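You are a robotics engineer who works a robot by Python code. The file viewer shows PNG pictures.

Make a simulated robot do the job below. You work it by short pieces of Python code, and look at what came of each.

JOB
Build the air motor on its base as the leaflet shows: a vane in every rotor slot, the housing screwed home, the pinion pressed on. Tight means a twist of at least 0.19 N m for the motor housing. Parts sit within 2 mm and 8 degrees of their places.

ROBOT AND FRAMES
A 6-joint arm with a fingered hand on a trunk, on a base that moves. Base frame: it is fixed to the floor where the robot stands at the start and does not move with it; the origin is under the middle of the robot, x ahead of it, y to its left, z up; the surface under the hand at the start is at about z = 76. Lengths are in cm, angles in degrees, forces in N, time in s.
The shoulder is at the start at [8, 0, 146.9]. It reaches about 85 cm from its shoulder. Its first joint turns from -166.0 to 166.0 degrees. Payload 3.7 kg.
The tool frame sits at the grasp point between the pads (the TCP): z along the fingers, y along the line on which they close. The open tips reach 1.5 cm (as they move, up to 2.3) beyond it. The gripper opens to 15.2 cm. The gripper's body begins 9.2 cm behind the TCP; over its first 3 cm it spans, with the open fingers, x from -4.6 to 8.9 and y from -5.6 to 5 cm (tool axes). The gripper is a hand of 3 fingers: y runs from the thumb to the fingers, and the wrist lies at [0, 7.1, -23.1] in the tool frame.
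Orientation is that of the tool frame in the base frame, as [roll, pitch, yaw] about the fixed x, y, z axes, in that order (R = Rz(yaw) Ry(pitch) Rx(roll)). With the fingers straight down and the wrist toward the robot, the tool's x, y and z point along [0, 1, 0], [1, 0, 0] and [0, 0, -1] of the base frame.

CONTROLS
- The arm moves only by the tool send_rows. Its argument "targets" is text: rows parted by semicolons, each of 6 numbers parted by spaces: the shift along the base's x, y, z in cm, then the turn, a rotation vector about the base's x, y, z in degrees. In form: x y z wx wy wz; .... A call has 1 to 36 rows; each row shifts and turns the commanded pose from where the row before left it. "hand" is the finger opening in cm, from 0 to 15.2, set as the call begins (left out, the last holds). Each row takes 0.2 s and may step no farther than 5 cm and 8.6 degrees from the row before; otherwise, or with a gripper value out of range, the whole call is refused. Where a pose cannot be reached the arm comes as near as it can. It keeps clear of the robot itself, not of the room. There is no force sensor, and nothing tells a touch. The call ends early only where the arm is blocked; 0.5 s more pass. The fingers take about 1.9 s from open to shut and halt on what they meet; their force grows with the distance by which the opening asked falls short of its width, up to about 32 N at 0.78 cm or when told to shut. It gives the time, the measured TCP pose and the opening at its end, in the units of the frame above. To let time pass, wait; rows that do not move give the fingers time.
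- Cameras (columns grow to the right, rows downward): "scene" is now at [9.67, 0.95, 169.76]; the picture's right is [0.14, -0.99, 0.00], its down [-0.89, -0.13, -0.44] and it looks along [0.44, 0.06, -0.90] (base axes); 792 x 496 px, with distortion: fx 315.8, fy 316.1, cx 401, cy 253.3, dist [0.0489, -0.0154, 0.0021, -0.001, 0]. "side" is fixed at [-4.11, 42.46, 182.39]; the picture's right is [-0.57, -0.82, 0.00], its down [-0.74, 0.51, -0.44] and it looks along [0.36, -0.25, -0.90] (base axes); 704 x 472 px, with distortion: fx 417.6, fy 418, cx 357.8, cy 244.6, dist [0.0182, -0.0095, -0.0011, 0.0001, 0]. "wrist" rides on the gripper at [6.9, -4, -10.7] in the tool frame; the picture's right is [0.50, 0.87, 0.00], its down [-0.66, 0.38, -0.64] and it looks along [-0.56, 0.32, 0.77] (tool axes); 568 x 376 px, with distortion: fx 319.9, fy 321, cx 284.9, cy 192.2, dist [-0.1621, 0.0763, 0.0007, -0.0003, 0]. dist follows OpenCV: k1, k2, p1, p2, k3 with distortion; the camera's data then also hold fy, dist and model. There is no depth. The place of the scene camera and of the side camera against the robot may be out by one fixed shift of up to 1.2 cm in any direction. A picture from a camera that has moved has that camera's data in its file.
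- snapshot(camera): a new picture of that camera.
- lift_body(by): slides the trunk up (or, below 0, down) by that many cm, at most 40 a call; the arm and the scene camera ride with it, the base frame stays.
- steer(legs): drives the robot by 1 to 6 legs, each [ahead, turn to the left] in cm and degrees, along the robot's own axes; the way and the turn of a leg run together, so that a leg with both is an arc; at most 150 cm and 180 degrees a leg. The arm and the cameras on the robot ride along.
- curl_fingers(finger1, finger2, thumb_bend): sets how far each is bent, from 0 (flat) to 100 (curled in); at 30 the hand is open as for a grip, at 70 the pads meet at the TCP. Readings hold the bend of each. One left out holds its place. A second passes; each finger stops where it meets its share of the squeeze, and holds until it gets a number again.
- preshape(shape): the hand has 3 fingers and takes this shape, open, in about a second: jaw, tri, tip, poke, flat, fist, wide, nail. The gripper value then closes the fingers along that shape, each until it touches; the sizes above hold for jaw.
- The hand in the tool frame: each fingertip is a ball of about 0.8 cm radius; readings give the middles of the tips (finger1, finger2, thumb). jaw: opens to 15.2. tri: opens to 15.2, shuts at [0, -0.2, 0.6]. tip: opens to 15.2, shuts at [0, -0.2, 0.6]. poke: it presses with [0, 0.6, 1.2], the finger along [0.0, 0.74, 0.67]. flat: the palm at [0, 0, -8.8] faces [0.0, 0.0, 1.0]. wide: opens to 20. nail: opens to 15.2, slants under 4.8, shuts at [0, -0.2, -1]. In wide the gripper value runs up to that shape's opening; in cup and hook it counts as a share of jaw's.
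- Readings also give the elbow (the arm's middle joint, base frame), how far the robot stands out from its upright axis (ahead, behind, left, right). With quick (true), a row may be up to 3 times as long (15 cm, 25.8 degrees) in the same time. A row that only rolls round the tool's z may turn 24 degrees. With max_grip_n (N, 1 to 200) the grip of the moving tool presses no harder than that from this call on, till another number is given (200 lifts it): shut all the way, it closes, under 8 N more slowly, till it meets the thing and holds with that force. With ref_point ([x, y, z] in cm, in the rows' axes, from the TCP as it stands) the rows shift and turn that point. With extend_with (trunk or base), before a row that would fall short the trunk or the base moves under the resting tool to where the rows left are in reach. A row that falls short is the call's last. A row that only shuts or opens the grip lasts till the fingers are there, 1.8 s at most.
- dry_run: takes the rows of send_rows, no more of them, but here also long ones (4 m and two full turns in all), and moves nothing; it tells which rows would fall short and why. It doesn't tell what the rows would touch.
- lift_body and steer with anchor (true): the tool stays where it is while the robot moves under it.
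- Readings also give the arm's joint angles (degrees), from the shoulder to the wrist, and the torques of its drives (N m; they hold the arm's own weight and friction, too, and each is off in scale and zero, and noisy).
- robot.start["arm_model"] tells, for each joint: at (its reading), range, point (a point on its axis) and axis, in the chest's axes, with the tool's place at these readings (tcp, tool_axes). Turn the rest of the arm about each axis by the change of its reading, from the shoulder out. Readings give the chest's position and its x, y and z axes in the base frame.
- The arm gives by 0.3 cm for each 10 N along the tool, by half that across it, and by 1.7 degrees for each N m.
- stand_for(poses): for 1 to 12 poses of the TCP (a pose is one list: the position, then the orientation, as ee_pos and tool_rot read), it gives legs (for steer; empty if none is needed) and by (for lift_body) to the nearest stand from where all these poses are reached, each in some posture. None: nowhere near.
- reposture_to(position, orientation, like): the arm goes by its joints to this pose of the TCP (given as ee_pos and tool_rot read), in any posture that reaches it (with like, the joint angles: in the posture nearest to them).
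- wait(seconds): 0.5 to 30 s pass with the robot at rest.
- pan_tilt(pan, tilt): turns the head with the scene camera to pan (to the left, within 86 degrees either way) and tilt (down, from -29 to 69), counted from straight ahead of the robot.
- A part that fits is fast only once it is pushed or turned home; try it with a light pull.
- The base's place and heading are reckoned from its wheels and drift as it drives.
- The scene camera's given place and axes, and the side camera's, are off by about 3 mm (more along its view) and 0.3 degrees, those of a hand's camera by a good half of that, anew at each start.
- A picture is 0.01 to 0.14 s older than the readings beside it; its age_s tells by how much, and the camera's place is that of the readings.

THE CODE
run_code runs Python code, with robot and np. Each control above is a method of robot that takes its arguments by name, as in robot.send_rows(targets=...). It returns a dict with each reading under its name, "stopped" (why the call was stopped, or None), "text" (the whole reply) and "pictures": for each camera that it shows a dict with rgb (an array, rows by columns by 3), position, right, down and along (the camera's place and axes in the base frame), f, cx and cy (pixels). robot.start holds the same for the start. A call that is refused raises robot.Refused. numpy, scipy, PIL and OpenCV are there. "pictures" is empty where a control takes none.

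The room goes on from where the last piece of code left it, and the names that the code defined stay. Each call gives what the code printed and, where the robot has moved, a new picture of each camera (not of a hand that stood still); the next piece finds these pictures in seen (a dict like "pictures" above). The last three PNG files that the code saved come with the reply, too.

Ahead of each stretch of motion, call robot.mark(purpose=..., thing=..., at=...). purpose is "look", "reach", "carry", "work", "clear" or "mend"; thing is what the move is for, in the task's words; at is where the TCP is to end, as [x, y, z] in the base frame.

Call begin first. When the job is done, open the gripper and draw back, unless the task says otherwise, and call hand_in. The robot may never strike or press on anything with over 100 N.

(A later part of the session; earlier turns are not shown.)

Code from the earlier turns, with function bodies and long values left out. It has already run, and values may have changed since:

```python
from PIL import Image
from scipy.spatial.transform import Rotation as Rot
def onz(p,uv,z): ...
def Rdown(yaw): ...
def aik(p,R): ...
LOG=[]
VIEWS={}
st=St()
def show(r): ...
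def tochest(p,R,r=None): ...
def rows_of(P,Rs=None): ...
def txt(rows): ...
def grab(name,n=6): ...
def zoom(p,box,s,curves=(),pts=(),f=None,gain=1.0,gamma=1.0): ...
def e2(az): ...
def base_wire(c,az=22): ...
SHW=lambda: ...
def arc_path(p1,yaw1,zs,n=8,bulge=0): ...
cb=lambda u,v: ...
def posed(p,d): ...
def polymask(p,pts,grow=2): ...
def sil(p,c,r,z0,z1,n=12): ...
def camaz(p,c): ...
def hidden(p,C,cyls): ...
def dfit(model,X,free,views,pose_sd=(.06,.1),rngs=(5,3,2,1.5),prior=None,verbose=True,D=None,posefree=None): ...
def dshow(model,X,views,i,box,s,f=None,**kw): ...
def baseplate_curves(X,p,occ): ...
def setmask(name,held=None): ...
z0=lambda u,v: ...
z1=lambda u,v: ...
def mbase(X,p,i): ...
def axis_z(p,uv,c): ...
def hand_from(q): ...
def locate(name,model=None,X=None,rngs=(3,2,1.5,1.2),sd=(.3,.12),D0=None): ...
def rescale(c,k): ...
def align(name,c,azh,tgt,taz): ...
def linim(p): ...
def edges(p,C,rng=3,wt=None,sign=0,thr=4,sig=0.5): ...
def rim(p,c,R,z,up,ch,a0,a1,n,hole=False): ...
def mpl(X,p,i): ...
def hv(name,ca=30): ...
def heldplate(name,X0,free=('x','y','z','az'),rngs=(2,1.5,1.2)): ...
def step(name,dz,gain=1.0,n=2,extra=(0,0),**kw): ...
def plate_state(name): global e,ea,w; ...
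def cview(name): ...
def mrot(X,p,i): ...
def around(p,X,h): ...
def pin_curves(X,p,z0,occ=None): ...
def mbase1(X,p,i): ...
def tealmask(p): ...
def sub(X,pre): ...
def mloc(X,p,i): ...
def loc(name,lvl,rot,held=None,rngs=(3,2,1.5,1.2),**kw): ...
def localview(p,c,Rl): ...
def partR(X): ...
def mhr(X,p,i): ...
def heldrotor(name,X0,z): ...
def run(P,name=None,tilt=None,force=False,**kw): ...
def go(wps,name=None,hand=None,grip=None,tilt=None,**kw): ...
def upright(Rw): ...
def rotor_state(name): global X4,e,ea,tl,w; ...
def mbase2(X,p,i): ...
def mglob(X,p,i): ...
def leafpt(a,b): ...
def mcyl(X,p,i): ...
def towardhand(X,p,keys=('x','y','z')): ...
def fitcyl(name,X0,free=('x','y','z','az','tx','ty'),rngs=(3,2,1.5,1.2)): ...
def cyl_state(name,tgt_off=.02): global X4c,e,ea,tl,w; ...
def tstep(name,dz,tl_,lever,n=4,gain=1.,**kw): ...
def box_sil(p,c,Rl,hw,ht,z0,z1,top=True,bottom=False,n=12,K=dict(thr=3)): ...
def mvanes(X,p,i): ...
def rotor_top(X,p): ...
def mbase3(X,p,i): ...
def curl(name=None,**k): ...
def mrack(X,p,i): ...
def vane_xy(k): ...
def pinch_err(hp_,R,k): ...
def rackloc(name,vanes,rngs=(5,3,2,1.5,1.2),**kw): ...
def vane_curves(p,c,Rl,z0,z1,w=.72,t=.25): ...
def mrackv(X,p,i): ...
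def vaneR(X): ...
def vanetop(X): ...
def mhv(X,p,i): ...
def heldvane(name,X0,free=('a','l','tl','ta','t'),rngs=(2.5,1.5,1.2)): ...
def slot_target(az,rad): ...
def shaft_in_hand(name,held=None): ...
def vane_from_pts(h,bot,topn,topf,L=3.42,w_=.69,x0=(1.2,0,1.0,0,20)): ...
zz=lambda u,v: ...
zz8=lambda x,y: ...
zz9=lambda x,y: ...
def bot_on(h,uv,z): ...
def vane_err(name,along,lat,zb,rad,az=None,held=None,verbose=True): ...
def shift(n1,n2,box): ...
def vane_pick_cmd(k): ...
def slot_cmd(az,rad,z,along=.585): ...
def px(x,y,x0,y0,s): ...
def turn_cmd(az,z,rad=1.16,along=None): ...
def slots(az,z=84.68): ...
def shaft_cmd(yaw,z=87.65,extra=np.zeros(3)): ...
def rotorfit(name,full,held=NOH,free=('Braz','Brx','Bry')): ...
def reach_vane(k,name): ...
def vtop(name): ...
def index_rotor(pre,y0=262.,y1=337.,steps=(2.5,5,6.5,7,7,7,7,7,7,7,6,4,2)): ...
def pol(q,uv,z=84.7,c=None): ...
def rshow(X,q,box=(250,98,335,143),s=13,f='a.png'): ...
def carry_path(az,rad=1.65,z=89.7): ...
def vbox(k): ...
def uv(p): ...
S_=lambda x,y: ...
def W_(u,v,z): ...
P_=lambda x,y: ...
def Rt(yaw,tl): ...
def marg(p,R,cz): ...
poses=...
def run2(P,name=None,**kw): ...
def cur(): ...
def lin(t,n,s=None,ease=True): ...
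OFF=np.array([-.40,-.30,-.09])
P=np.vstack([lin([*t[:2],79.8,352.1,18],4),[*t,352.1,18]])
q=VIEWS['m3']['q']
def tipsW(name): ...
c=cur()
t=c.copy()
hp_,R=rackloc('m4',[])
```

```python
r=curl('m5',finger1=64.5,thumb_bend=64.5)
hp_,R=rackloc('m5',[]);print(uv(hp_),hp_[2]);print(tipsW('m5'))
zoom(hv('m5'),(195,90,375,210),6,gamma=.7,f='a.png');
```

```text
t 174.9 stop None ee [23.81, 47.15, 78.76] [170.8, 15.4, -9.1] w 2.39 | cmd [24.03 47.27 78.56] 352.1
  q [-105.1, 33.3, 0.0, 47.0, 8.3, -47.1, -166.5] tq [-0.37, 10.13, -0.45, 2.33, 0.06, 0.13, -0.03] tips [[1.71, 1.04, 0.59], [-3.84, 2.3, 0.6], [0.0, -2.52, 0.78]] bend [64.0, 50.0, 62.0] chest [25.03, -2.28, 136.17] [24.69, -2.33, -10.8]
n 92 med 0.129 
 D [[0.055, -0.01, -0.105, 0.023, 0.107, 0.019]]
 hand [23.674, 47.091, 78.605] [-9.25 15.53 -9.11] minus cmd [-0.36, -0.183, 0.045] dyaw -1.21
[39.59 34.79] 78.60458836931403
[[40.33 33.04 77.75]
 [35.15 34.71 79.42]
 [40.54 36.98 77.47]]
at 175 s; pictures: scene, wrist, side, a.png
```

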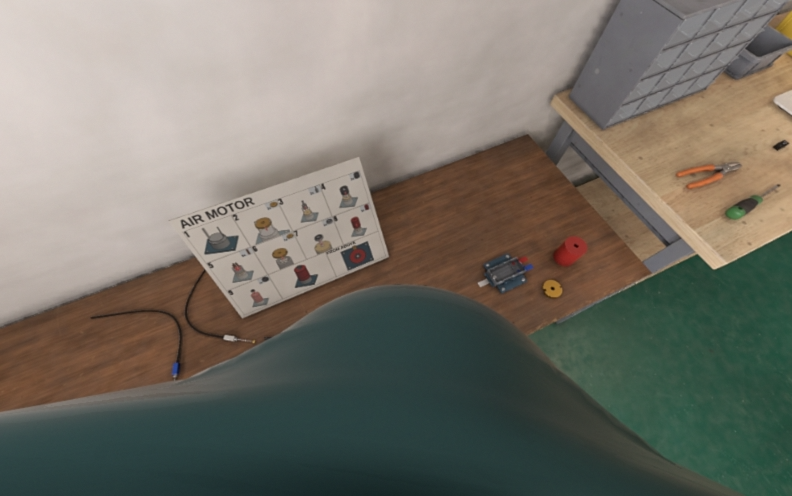

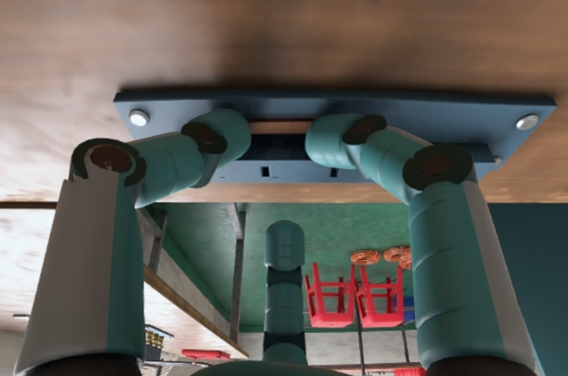

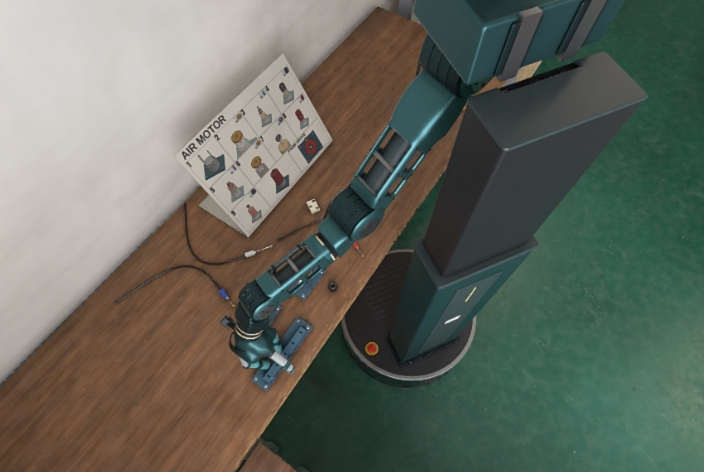

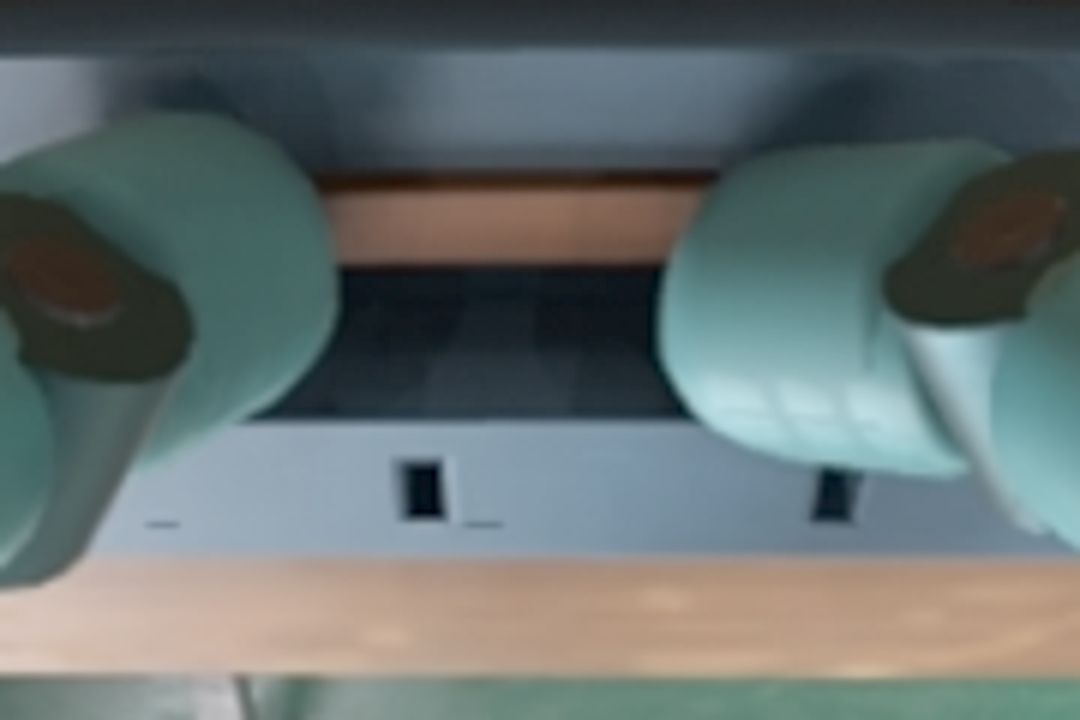

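```python
c=cur();t=c.copy();t[2]+=.55
r=run2(lin(t,4,ease=False),'m6')
hp_,R=rackloc('m6',[]);print(uv(hp_),hp_[2]);print(tipsW('m6'))
zoom(hv('m6'),(195,90,375,210),6,gamma=.7,f='a.png');
```

```text
rows 4 min margin 5.2
t 176.2 stop None ee [23.83, 47.13, 79.06] [170.6, 15.4, -9.2] w 2.27 | cmd [24.03 47.27 79.11] 352.1
  q [-105.1, 33.0, 0.0, 48.5, 8.2, -48.5, -166.3] tq [-0.16, 11.79, -0.46, 3.18, 0.11, 0.55, 0.03] tips [[1.71, 1.04, 0.59], [-3.84, 2.3, 0.6], [0.03, -2.4, 0.75]] bend [64.0, 50.0, 63.0] chest [25.02, -2.26, 136.17] [24.69, -2.33, -10.8]
n 103 med 0.118 
 D [[0.071, 0.081, -0.203, 0.02, 0.107, 0.005]]
 hand [23.644, 47.0, 78.952] [-9.6  15.42 -9.13] minus cmd [-0.39, -0.274, -0.158] dyaw -1.23
[39.53 34.72] 78.95191447156473
[[40.27 32.96 78.1 ]
 [35.09 34.64 79.77]
 [40.45 36.78 77.85]]
at 176 s; pictures: scene, wrist, side, a.png
```

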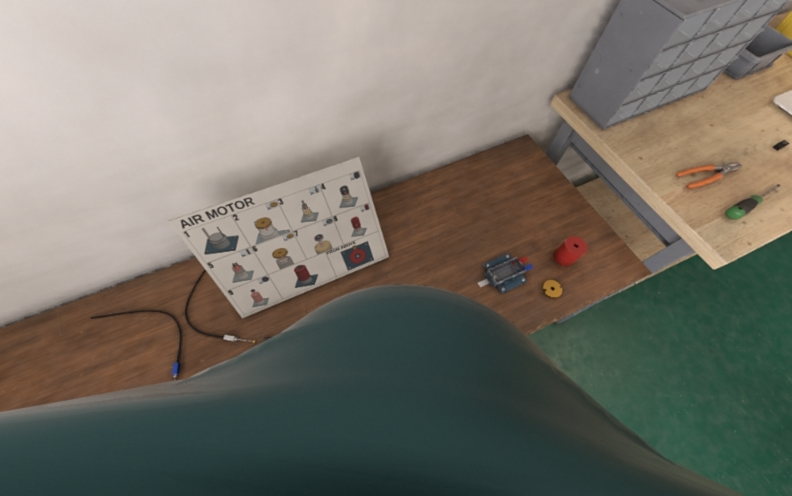

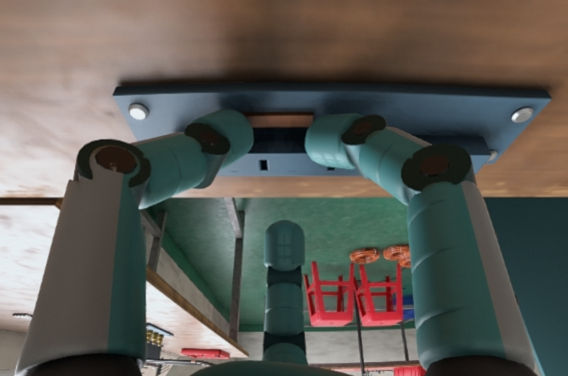

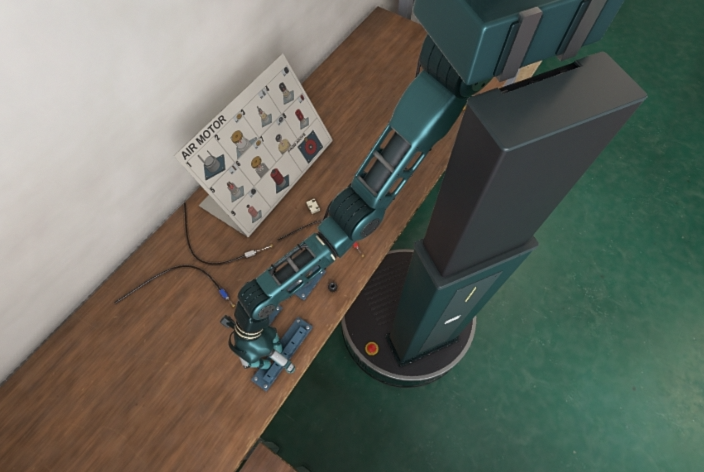

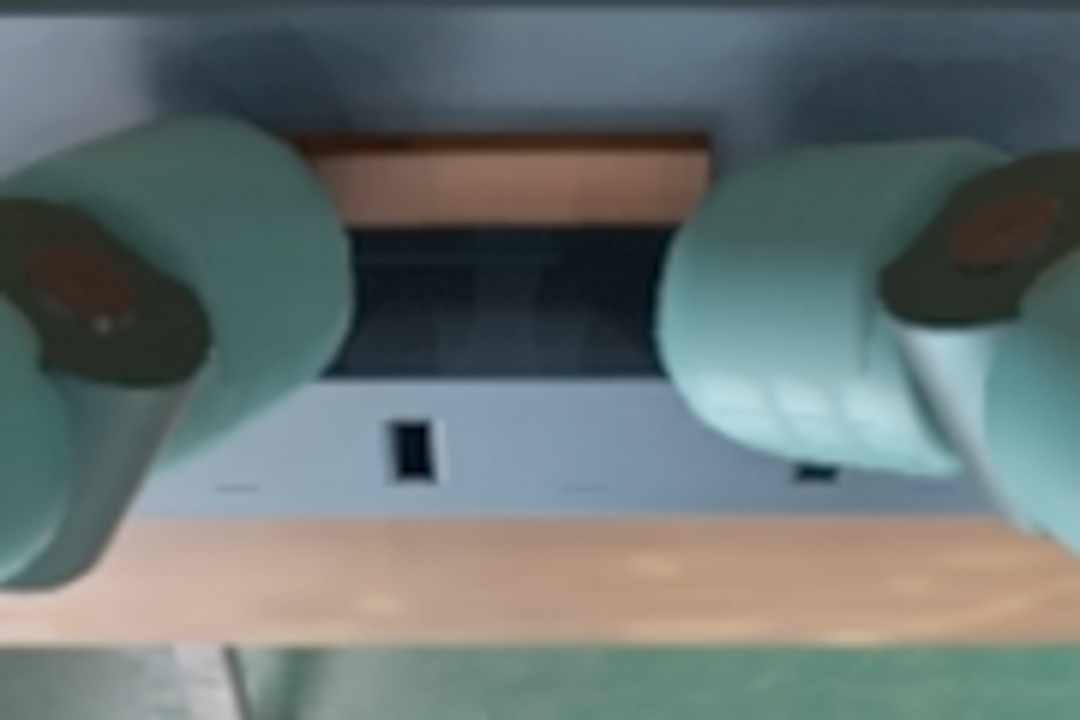

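```python
q=VIEWS['m6']['q'];P_=lambda x,y:px(x,y,195,90,6)
print([uv(onz(q,P_(*a),76.75)).round(2) for a in[(710,150),(705,190),(320,152),(360,229),(660,228)]])
q4=VIEWS['m4']['q'];print([uv(onz(q4,P_(*a),76.75)).round(2) for a in[(314,186),(783,186),(319,262),(778,260)]])
grab('m6b',12)
Image.fromarray(np.vstack([zoom(hv(n),(225,100,335,150),10,gamma=.6) for n in('m5','m6b')])).save('a.png')
for n in('m2','m3','m4','m5','m6'): print(n,VIEWS[n]['r']['gripper_width'],VIEWS[n]['r']['bend'],VIEWS[n]['r']['fingertips'])
```

```text
[array([40.79, 33.52]), array([40.39, 33.53]), array([40.78, 36.28]), array([39.99, 36.06]), array([39.99, 33.83])]
[array([40.84, 36.27]), array([40.84, 33.01]), array([40.06, 36.31]), array([40.08, 32.97])]
m2 3.49 [59.0, 50.0, 60.0] [[2.46, 1.39, 0.64], [-3.84, 2.3, 0.6], [0.02, -2.93, 0.57]]
m3 3.56 [59.0, 50.0, 60.0] [[2.58, 1.49, 0.73], [-3.84, 2.3, 0.6], [0.02, -2.93, 0.57]]
m4 3.5 [59.0, 50.0, 59.0] [[2.5, 1.5, 0.53], [-3.84, 2.3, 0.6], [0.0, -2.8, 0.7]]
m5 2.39 [64.0, 50.0, 62.0] [[1.71, 1.04, 0.59], [-3.84, 2.3, 0.6], [0.0, -2.52, 0.78]]
m6 2.27 [64.0, 50.0, 63.0] [[1.71, 1.04, 0.59], [-3.84, 2.3, 0.6], [0.03, -2.4, 0.75]]
at 176 s; pictures: a.png
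```

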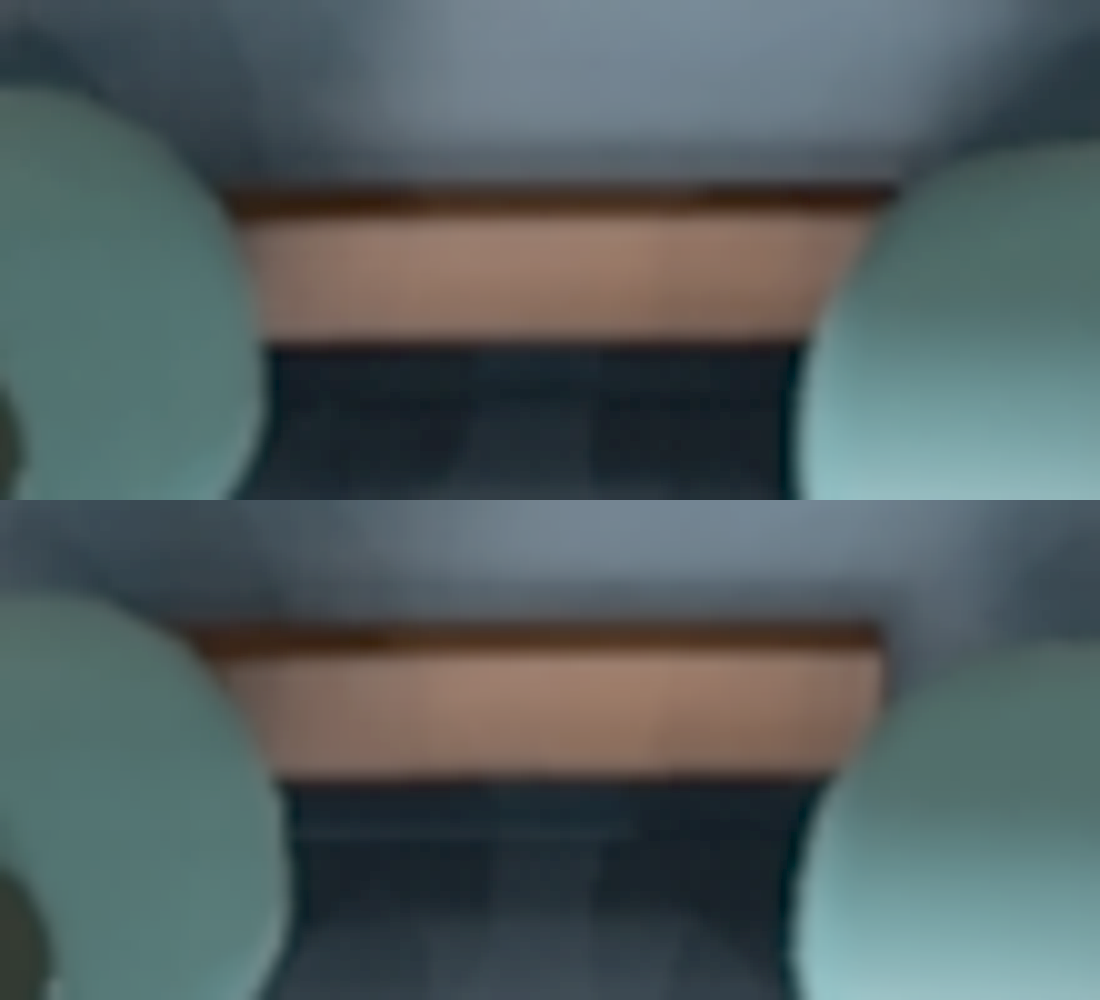

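```python
r=curl('m7',finger1=60,thumb_bend=60)
hp_,R=rackloc('m7',[]);print(uv(hp_),hp_[2])
c=cur();t=c.copy();t[:3]+=W_(39.58,35.17,78.66)-hp_
m=(c+t)/2;m[:2]=t[:2]
r=run2([m,t],'m8')
hp_,R=rackloc('m8',[]);print(uv(hp_),hp_[2]);print(tipsW('m8'))
print('thumb',shift('m7','m8',(178,118,222,150)),'f1',shift('m7','m8',(362,104,408,135)))
zoom(hv('m8'),(195,90,375,210),6,gamma=.7,f='a.png');
```

```text
t 177.1 stop None ee [23.83, 47.13, 79.11] [170.6, 15.4, -9.2] w 3.18 | cmd [24.03 47.27 79.11] 352.1
  q [-105.1, 33.0, 0.0, 48.7, 8.2, -48.6, -166.2] tq [-0.38, 12.16, -0.49, 3.06, 0.14, 0.66, -0.01] tips [[2.28, 1.28, 0.57], [-3.84, 2.3, 0.6], [-0.03, -2.63, 0.6]] bend [60.0, 50.0, 60.0] chest [25.03, -2.26, 136.17] [24.69, -2.33, -10.8]
n 99 med 0.117 
 D [[0.088, 0.079, -0.194, 0.016, 0.133, -0.005]]
 hand [23.655, 47.003, 79.016] [-9.59 15.45 -9.14] minus cmd [-0.379, -0.271, -0.094] dyaw -1.24
[39.54 34.72] 79.01576460390945
rows 2 min margin 5.1
t 177.8 stop None ee [23.7, 47.49, 78.77] [170.5, 15.5, -9.1] w 3.24 | cmd [23.9  47.71 78.75] 352.1
  q [-105.1, 34.5, 0.0, 45.1, 8.5, -46.6, -166.7] tq [-0.11, 12.39, -0.36, 3.07, 0.16, 0.65, -0.02] tips [[2.53, 1.43, 0.69], [-3.84, 2.3, 0.6], [-0.03, -2.63, 0.6]] bend [60.0, 50.0, 60.0] chest [25.02, -2.24, 136.17] [24.69, -2.33, -10.8]
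n 97 med 0.126 
 D [[0.003, 0.017, -0.081, -0.102, 0.039, -0.081]]
 hand [23.62, 47.449, 78.685] [-9.55 15.45 -9.14] minus cmd [-0.282, -0.258, -0.069] dyaw -1.24
[39.67 35.15] 78.6845512247758
[[40.87 32.64 77.58]
 [35.23 35.06 79.51]
 [40.71 37.44 77.7 ]]
thumb (array([0.17, 0.2 ]), 0.99) f1 (array([ 1.86, -0.86]), 0.99)
at 178 s; pictures: scene, wrist, side, a.png
```

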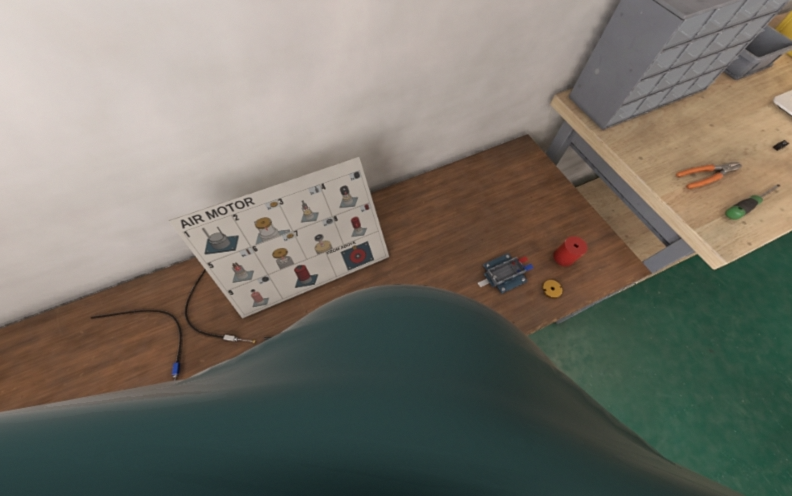

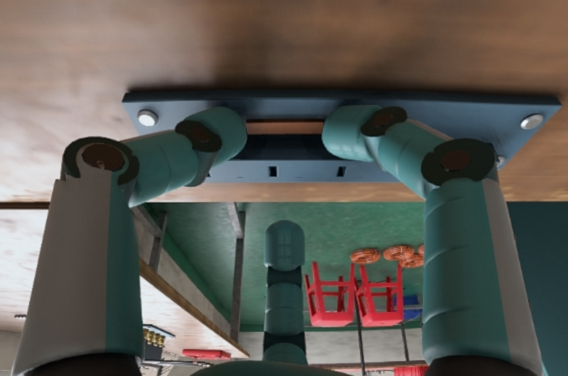

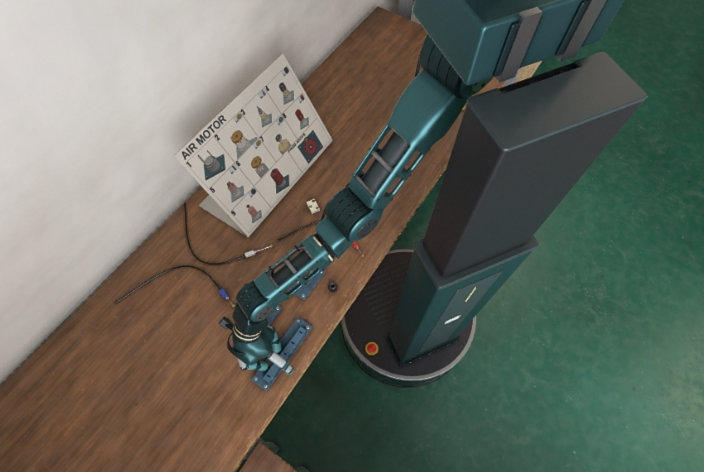

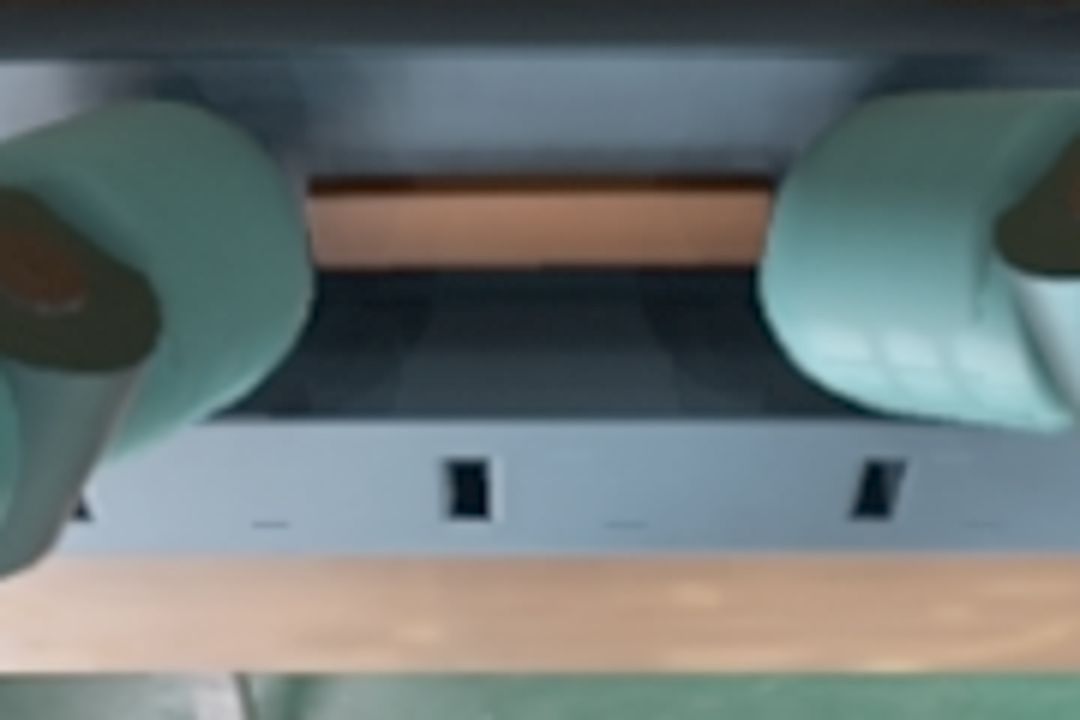

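```python
c=cur();t=c.copy();t[:3]+=W_(-.2,0,0)
r=run2([t],'m9')
hp_,R=rackloc('m9',[]);print(uv(hp_),hp_[2])
if 78.6<hp_[2]<78.76 and abs(uv(hp_)[0]-39.48)<.12:
    r=curl('m10',finger1=64,thumb_bend=64)
    hp_,R=rackloc('m10',[]);print(uv(hp_),hp_[2]);print(tipsW('m10'))
    zoom(hv('m10'),(195,90,375,210),6,gamma=.7,f='a.png');
```

```text
rows 1 min margin 5.5
t 178.3 stop None ee [23.56, 47.47, 78.73] [170.6, 15.5, -9.1] w 3.24 | cmd [23.72 47.63 78.75] 352.1
  q [-105.3, 34.3, 0.0, 45.5, 8.2, -46.8, -166.3] tq [-0.35, 11.95, -0.43, 2.92, 0.06, 0.64, 0.03] tips [[2.53, 1.43, 0.69], [-3.84, 2.3, 0.6], [-0.03, -2.63, 0.6]] bend [60.0, 50.0, 60.0] chest [25.02, -2.25, 136.17] [24.69, -2.33, -10.8]
n 96 med 0.166 
 D [[0.112, 0.018, -0.071, 0.023, 0.03, 0.021]]
 hand [23.44, 47.374, 78.71] [-9.57 15.54 -9.12] minus cmd [-0.277, -0.258, -0.044] dyaw -1.22
[39.48 35.14] 78.71037911044246
t 179.6 stop None ee [23.57, 47.43, 78.69] [170.6, 15.4, -9.1] w 1.42 | cmd [23.72 47.63 78.75] 352.1
  q [-105.3, 34.3, 0.0, 45.5, 8.2, -46.8, -166.3] tq [-0.32, 12.66, -0.45, 2.68, 0.2, 0.76, 0.0] tips [[1.37, 0.8, 0.62], [-3.84, 2.3, 0.6], [0.0, -1.71, 0.6]] bend [66.0, 50.0, 65.0] chest [25.02, -2.26, 136.16] [24.69, -2.33, -10.8]
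n 92 med 0.137 
 D [[0.133, 0.02, -0.067, 0.011, 0.091, 0.004]]
 hand [23.462, 47.334, 78.687] [-9.63 15.58 -9.15] minus cmd [-0.255, -0.298, -0.067] dyaw -1.25
[39.49 35.1 ] 78.6867779454928
[[40.04 33.72 77.86]
 [35.05 35.01 79.52]
 [40.1  36.58 77.84]]
at 180 s; pictures: scene, wrist, side, a.png
```

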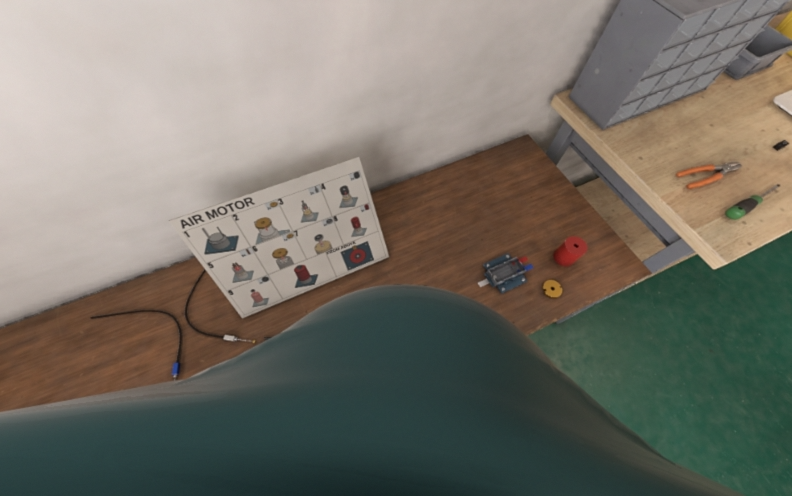

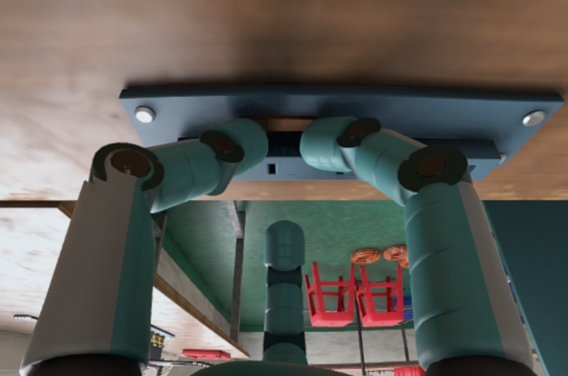

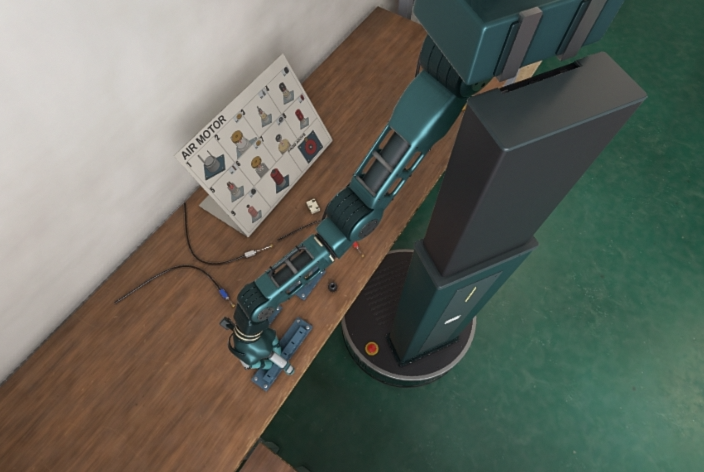

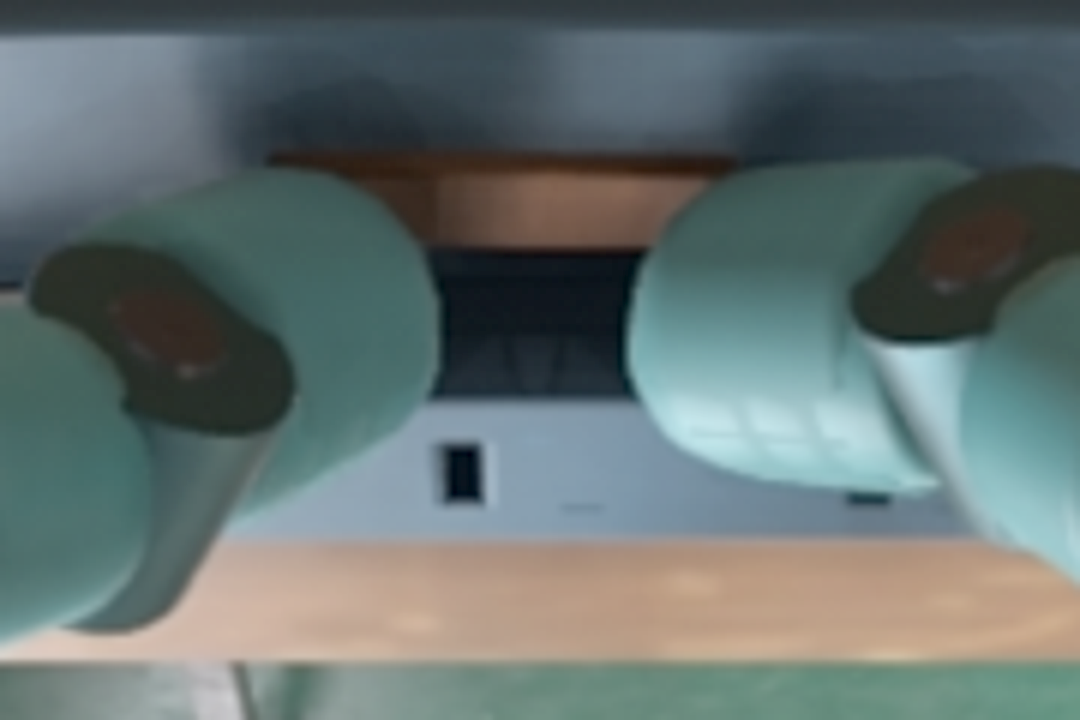

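```python
c=cur();t=c.copy();t[:3]+=W_(.05,.25,.35)
r=run2([t])
r=curl('m11',finger1=60.7,thumb_bend=60.7)
grab('m11',12)
hp_,R=rackloc('m11',[]);print(uv(hp_),hp_[2]);print(tipsW('m11'))
zoom(hv('m11'),(215,90,355,170),8,gamma=.7,f='a.png');
```

```text
rows 1 min margin 5.6
t 180.2 stop None ee [23.46, 47.59, 78.9] [170.5, 15.4, -9.1] w 1.95 | cmd [23.67 47.88 79.1 ] 352.1
  q [-105.4, 34.7, 0.0, 45.4, 8.1, -47.0, -166.1] tq [-0.28, 12.68, -0.59, 2.89, 0.12, 0.65, 0.01] tips [[1.72, 1.0, 0.63], [-3.84, 2.3, 0.6], [-0.04, -2.04, 0.72]] bend [64.0, 50.0, 64.0] chest [25.02, -2.24, 136.17] [24.69, -2.33, -10.8]
t 181.2 stop None ee [23.46, 47.6, 78.93] [170.6, 15.5, -9.1] w 3.23 | cmd [23.67 47.88 79.1 ] 352.1
  q [-105.4, 34.7, 0.0, 45.4, 8.1, -47.0, -166.1] tq [-0.31, 12.34, -0.44, 2.93, 0.11, 0.64, 0.0] tips [[2.29, 1.21, 0.61], [-3.84, 2.3, 0.6], [-0.05, -2.78, 0.58]] bend [60.0, 50.0, 60.0] chest [25.03, -2.26, 136.17] [24.69, -2.33, -10.8]
n 102 med 0.121 
 D [[-0.058, 0.042, -0.13, -0.042, 0.036, -0.045]]
 hand [23.346, 47.552, 78.96] [-9.55 15.49 -9.12] minus cmd [-0.324, -0.331, -0.144] dyaw -1.22
[39.46 35.34] 78.96026388806679
[[40.59 33.15 77.96]
 [35.02 35.26 79.78]
 [40.55 37.78 77.98]]
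at 181 s; pictures: scene, wrist, side, a.png
```

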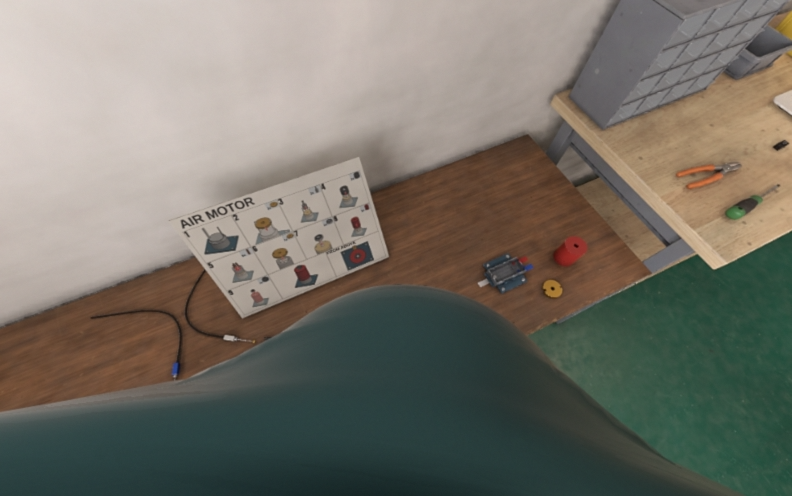

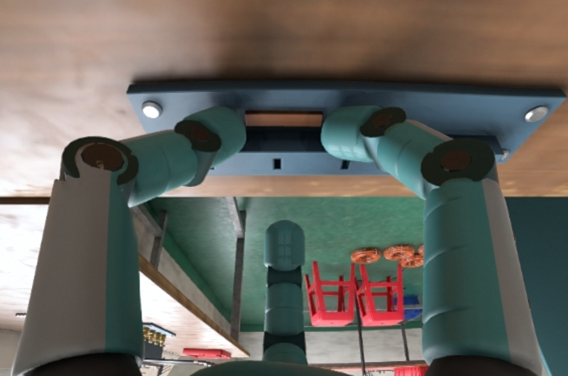

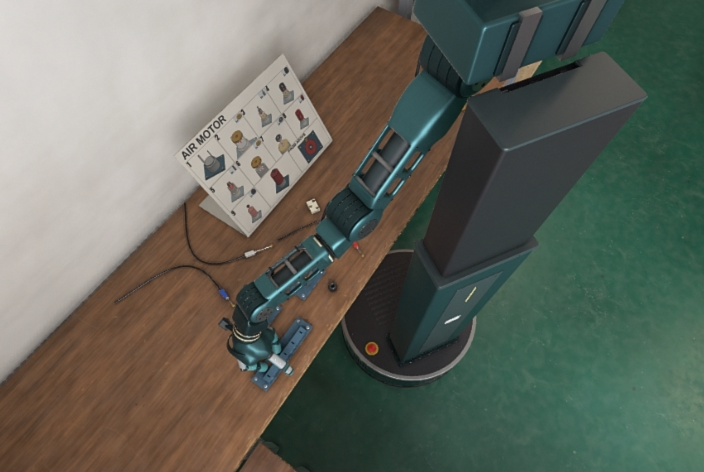

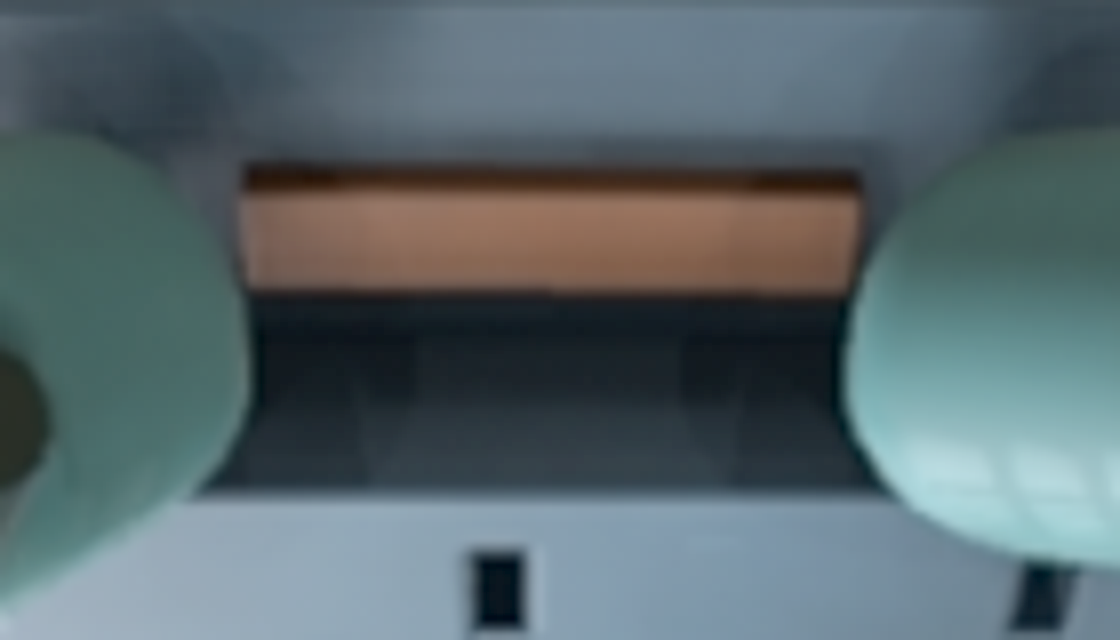

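```python
q=VIEWS['m11']['q'];P_=lambda x,y:px(x,y,215,90,8)
C5=np.array([uv(onz(q,P_(*a),76.75)) for a in[(242,192),(861,197),(853,296),(250,291)]]);print(C5.round(2),C5.mean(0))
c=cur();t=c.copy();t[:3]+=W_(C5.mean(0)[0]-.88,C5.mean(0)[1],78.57)-hp_
m=(c+t)/2;m[:2]=t[:2]
r=run2([m,t],'m12',max_grip_n=5)
hp_,R=rackloc('m12',[]);print(uv(hp_),hp_[2]);print(tipsW('m12'))
print('thumb',shift('m11','m12',(178,118,222,150)),'f1',shift('m11','m12',(362,104,408,135)))
zoom(hv('m12'),(215,90,355,170),8,gamma=.7,f='a.png');
```

```text
[[40.78 37.04]
 [40.74 33.75]
 [39.98 33.72]
 [40.03 37.06]] [40.38 35.39]
rows 2 min margin 5.3
t 181.9 stop None ee [23.38, 47.62, 78.67] [170.6, 15.5, -9.1] w 3.23 | cmd [23.69 47.94 78.71] 352.1
  q [-105.4, 35.5, 0.0, 43.0, 8.4, -45.5, -166.4] tq [-0.34, 12.51, -0.41, 2.68, 0.17, 0.71, -0.04] tips [[2.25, 1.32, 0.54], [-3.84, 2.3, 0.6], [-0.05, -2.78, 0.58]] bend [60.0, 50.0, 60.0] chest [25.03, -2.25, 136.17] [24.69, -2.33, -10.8]
n 99 med 0.119 
 D [[-0.012, 0.014, -0.182, 0.009, 0.117, -0.011]]
 hand [23.348, 47.716, 78.61] [-9.55 15.43 -9.14] minus cmd [-0.341, -0.228, -0.104] dyaw -1.24
[39.52 35.5 ] 78.60981840784953
[[40.59 33.23 77.71]
 [35.08 35.41 79.43]
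 [40.61 37.93 77.63]]
thumb (array([-0.04,  0.08]), 1.0) f1 (array([ 0.38, -0.24]), 1.0)
at 182 s; pictures: scene, wrist, side, a.png
```

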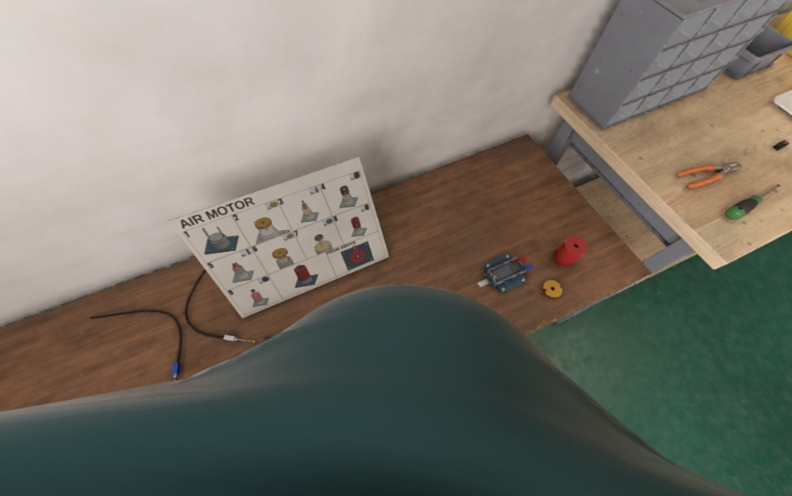

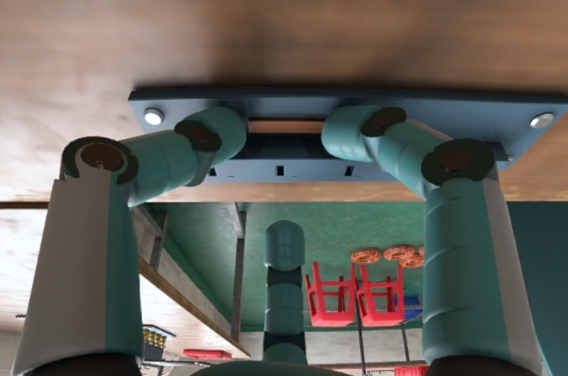

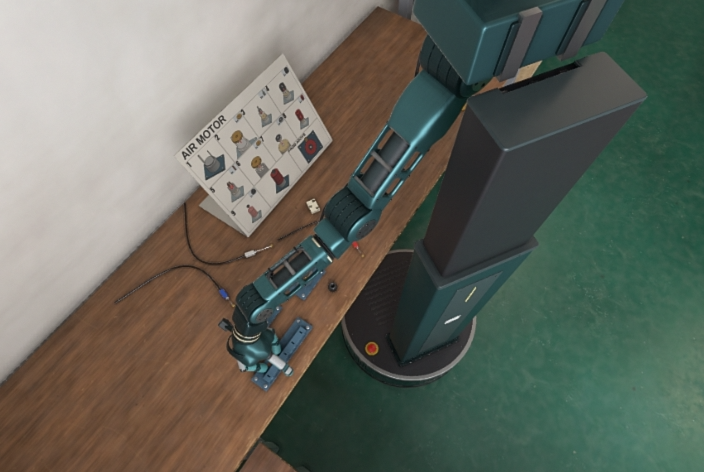

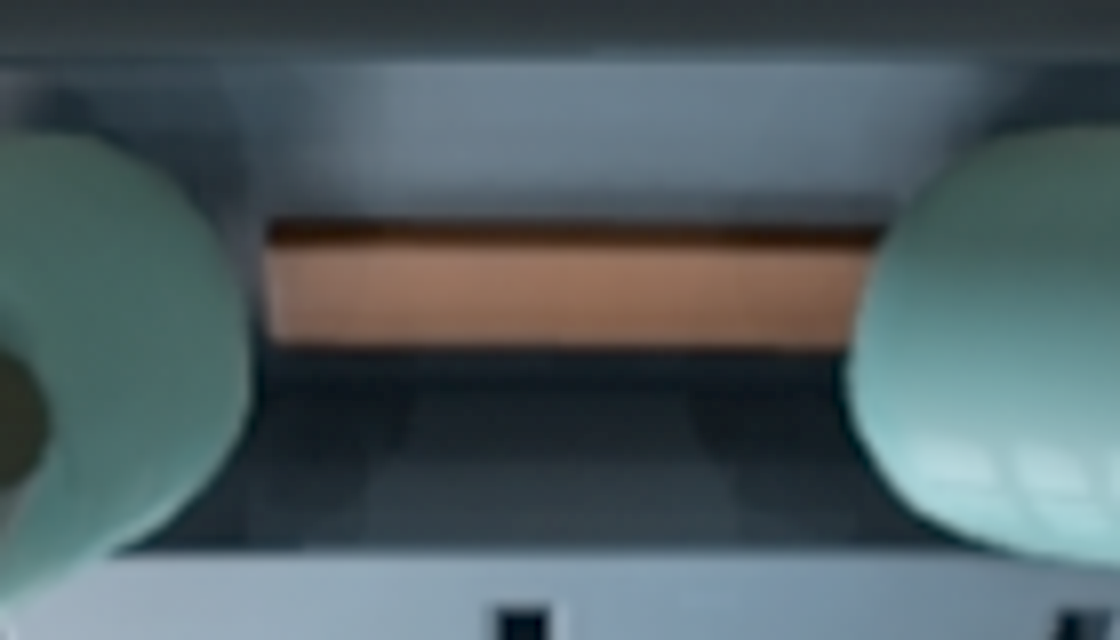

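```python
c=cur();t=c.copy();t[:3]+=W_(0,-.07,-.08)
r=run2([t],'m13')
hp_,R=rackloc('m13',[]);print(uv(hp_),hp_[2])
print('thumb',shift('m12','m13',(178,118,222,150)),'f1',shift('m12','m13',(362,104,408,135)))
r=curl('m14',finger1=64,thumb_bend=64)
hp_,R=rackloc('m14',[]);print(uv(hp_),hp_[2]);print(tipsW('m14'))
zoom(hv('m14'),(215,90,355,170),8,gamma=.7,f='a.png');
```

```text
rows 1 min margin 5.2
t 182.1 stop None ee [23.37, 47.61, 78.65] [170.6, 15.5, -9.1] w 3.23 | cmd [23.71 47.88 78.63] 352.1
  q [-105.4, 35.5, 0.0, 43.0, 8.4, -45.4, -166.4] tq [-0.35, 11.18, -0.48, 2.54, 0.1, 0.48, 0.01] tips [[2.25, 1.32, 0.54], [-3.84, 2.3, 0.6], [-0.05, -2.78, 0.58]] bend [60.0, 50.0, 60.0] chest [25.03, -2.27, 136.17] [24.69, -2.33, -10.8]
n 95 med 0.135 
 D [[0.004, 0.021, -0.167, 0.034, 0.151, 0.011]]
 hand [23.36, 47.705, 78.612] [-9.44 15.48 -9.1 ] minus cmd [-0.355, -0.174, -0.022] dyaw -1.20
[39.53 35.48] 78.61240334081504
thumb (array([0.06, 0.04]), 1.0) f1 (array([-0.02, -0.  ]), 1.0)
t 183.4 stop None ee [23.43, 47.72, 78.59] [170.7, 15.4, -9.1] w 2.09 | cmd [23.71 47.88 78.63] 352.1
  q [-105.4, 35.3, 0.0, 43.2, 8.3, -45.4, -166.4] tq [-0.22, 11.08, -0.45, 2.23, 0.09, 0.41, -0.04] tips [[1.84, 1.03, 0.66], [-3.84, 2.3, 0.6], [-0.02, -2.02, 0.69]] bend [63.0, 50.0, 65.0] chest [25.03, -2.28, 136.17] [24.69, -2.33, -10.8]
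n 88 med 0.094 
 D [[0.048, -0.084, -0.107, -0.047, 0.04, -0.057]]
 hand [23.349, 47.662, 78.56] [-9.47 15.45 -9.09] minus cmd [-0.366, -0.217, -0.074] dyaw -1.19
[39.5  35.45] 78.5601853247243
[[40.33 33.63 77.61]
 [35.06 35.36 79.38]
 [40.23 37.2  77.59]]
at 183 s; pictures: scene, wrist, side, a.png
```

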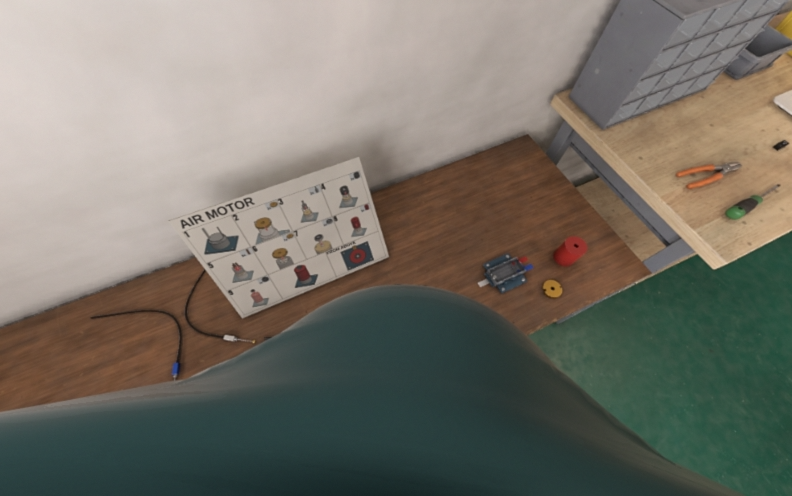

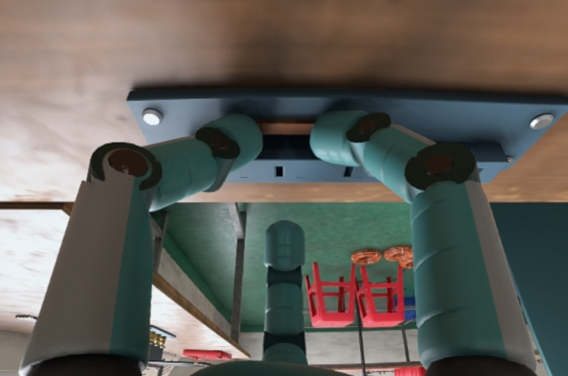

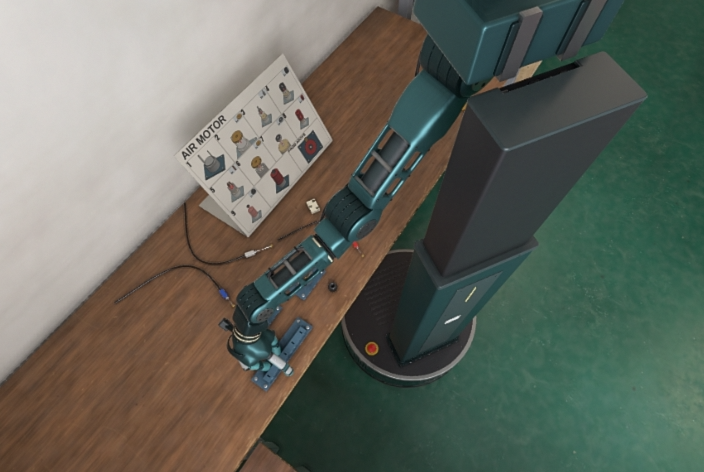

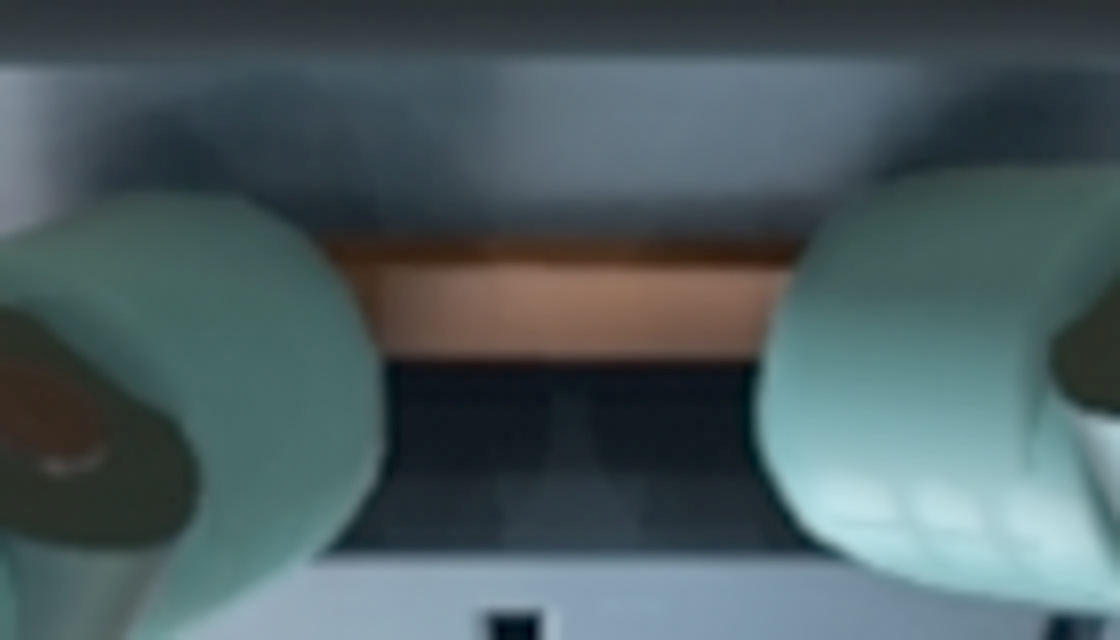

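```python
c=cur();t=c.copy();t[2]+=.6
r=run2(lin(t,3,ease=False),'m15')
hp_,R=rackloc('m15',[]);print(uv(hp_),hp_[2]);print(tipsW('m15'))
zoom(hv('m15'),(215,90,355,170),8,gamma=.7,f='a.png');
```

```text
rows 3 min margin 5.4
t 184.3 stop None ee [23.56, 47.67, 79.11] [170.5, 15.4, -9.1] w 2.11 | cmd [23.71 47.88 79.23] 352.1
  q [-105.3, 34.7, 0.0, 45.6, 8.2, -47.2, -166.2] tq [0.01, 12.08, -0.42, 2.83, 0.07, 0.53, 0.01] tips [[1.84, 1.03, 0.66], [-3.84, 2.3, 0.6], [-0.02, -2.02, 0.69]] bend [63.0, 50.0, 64.0] chest [25.02, -2.27, 136.17] [24.69, -2.33, -10.8]
n 100 med 0.113 
 D [[0.047, -0.095, -0.05, -0.027, 0.068, -0.035]]
 hand [23.431, 47.609, 79.088] [-9.47 15.46 -9.18] minus cmd [-0.284, -0.27, -0.146] dyaw -1.28
[39.56 35.37] 79.08784169101642
[[40.38 33.55 78.13]
 [35.12 35.29 79.91]
 [40.29 37.12 78.12]]
at 184 s; pictures: scene, wrist, side, a.png
```

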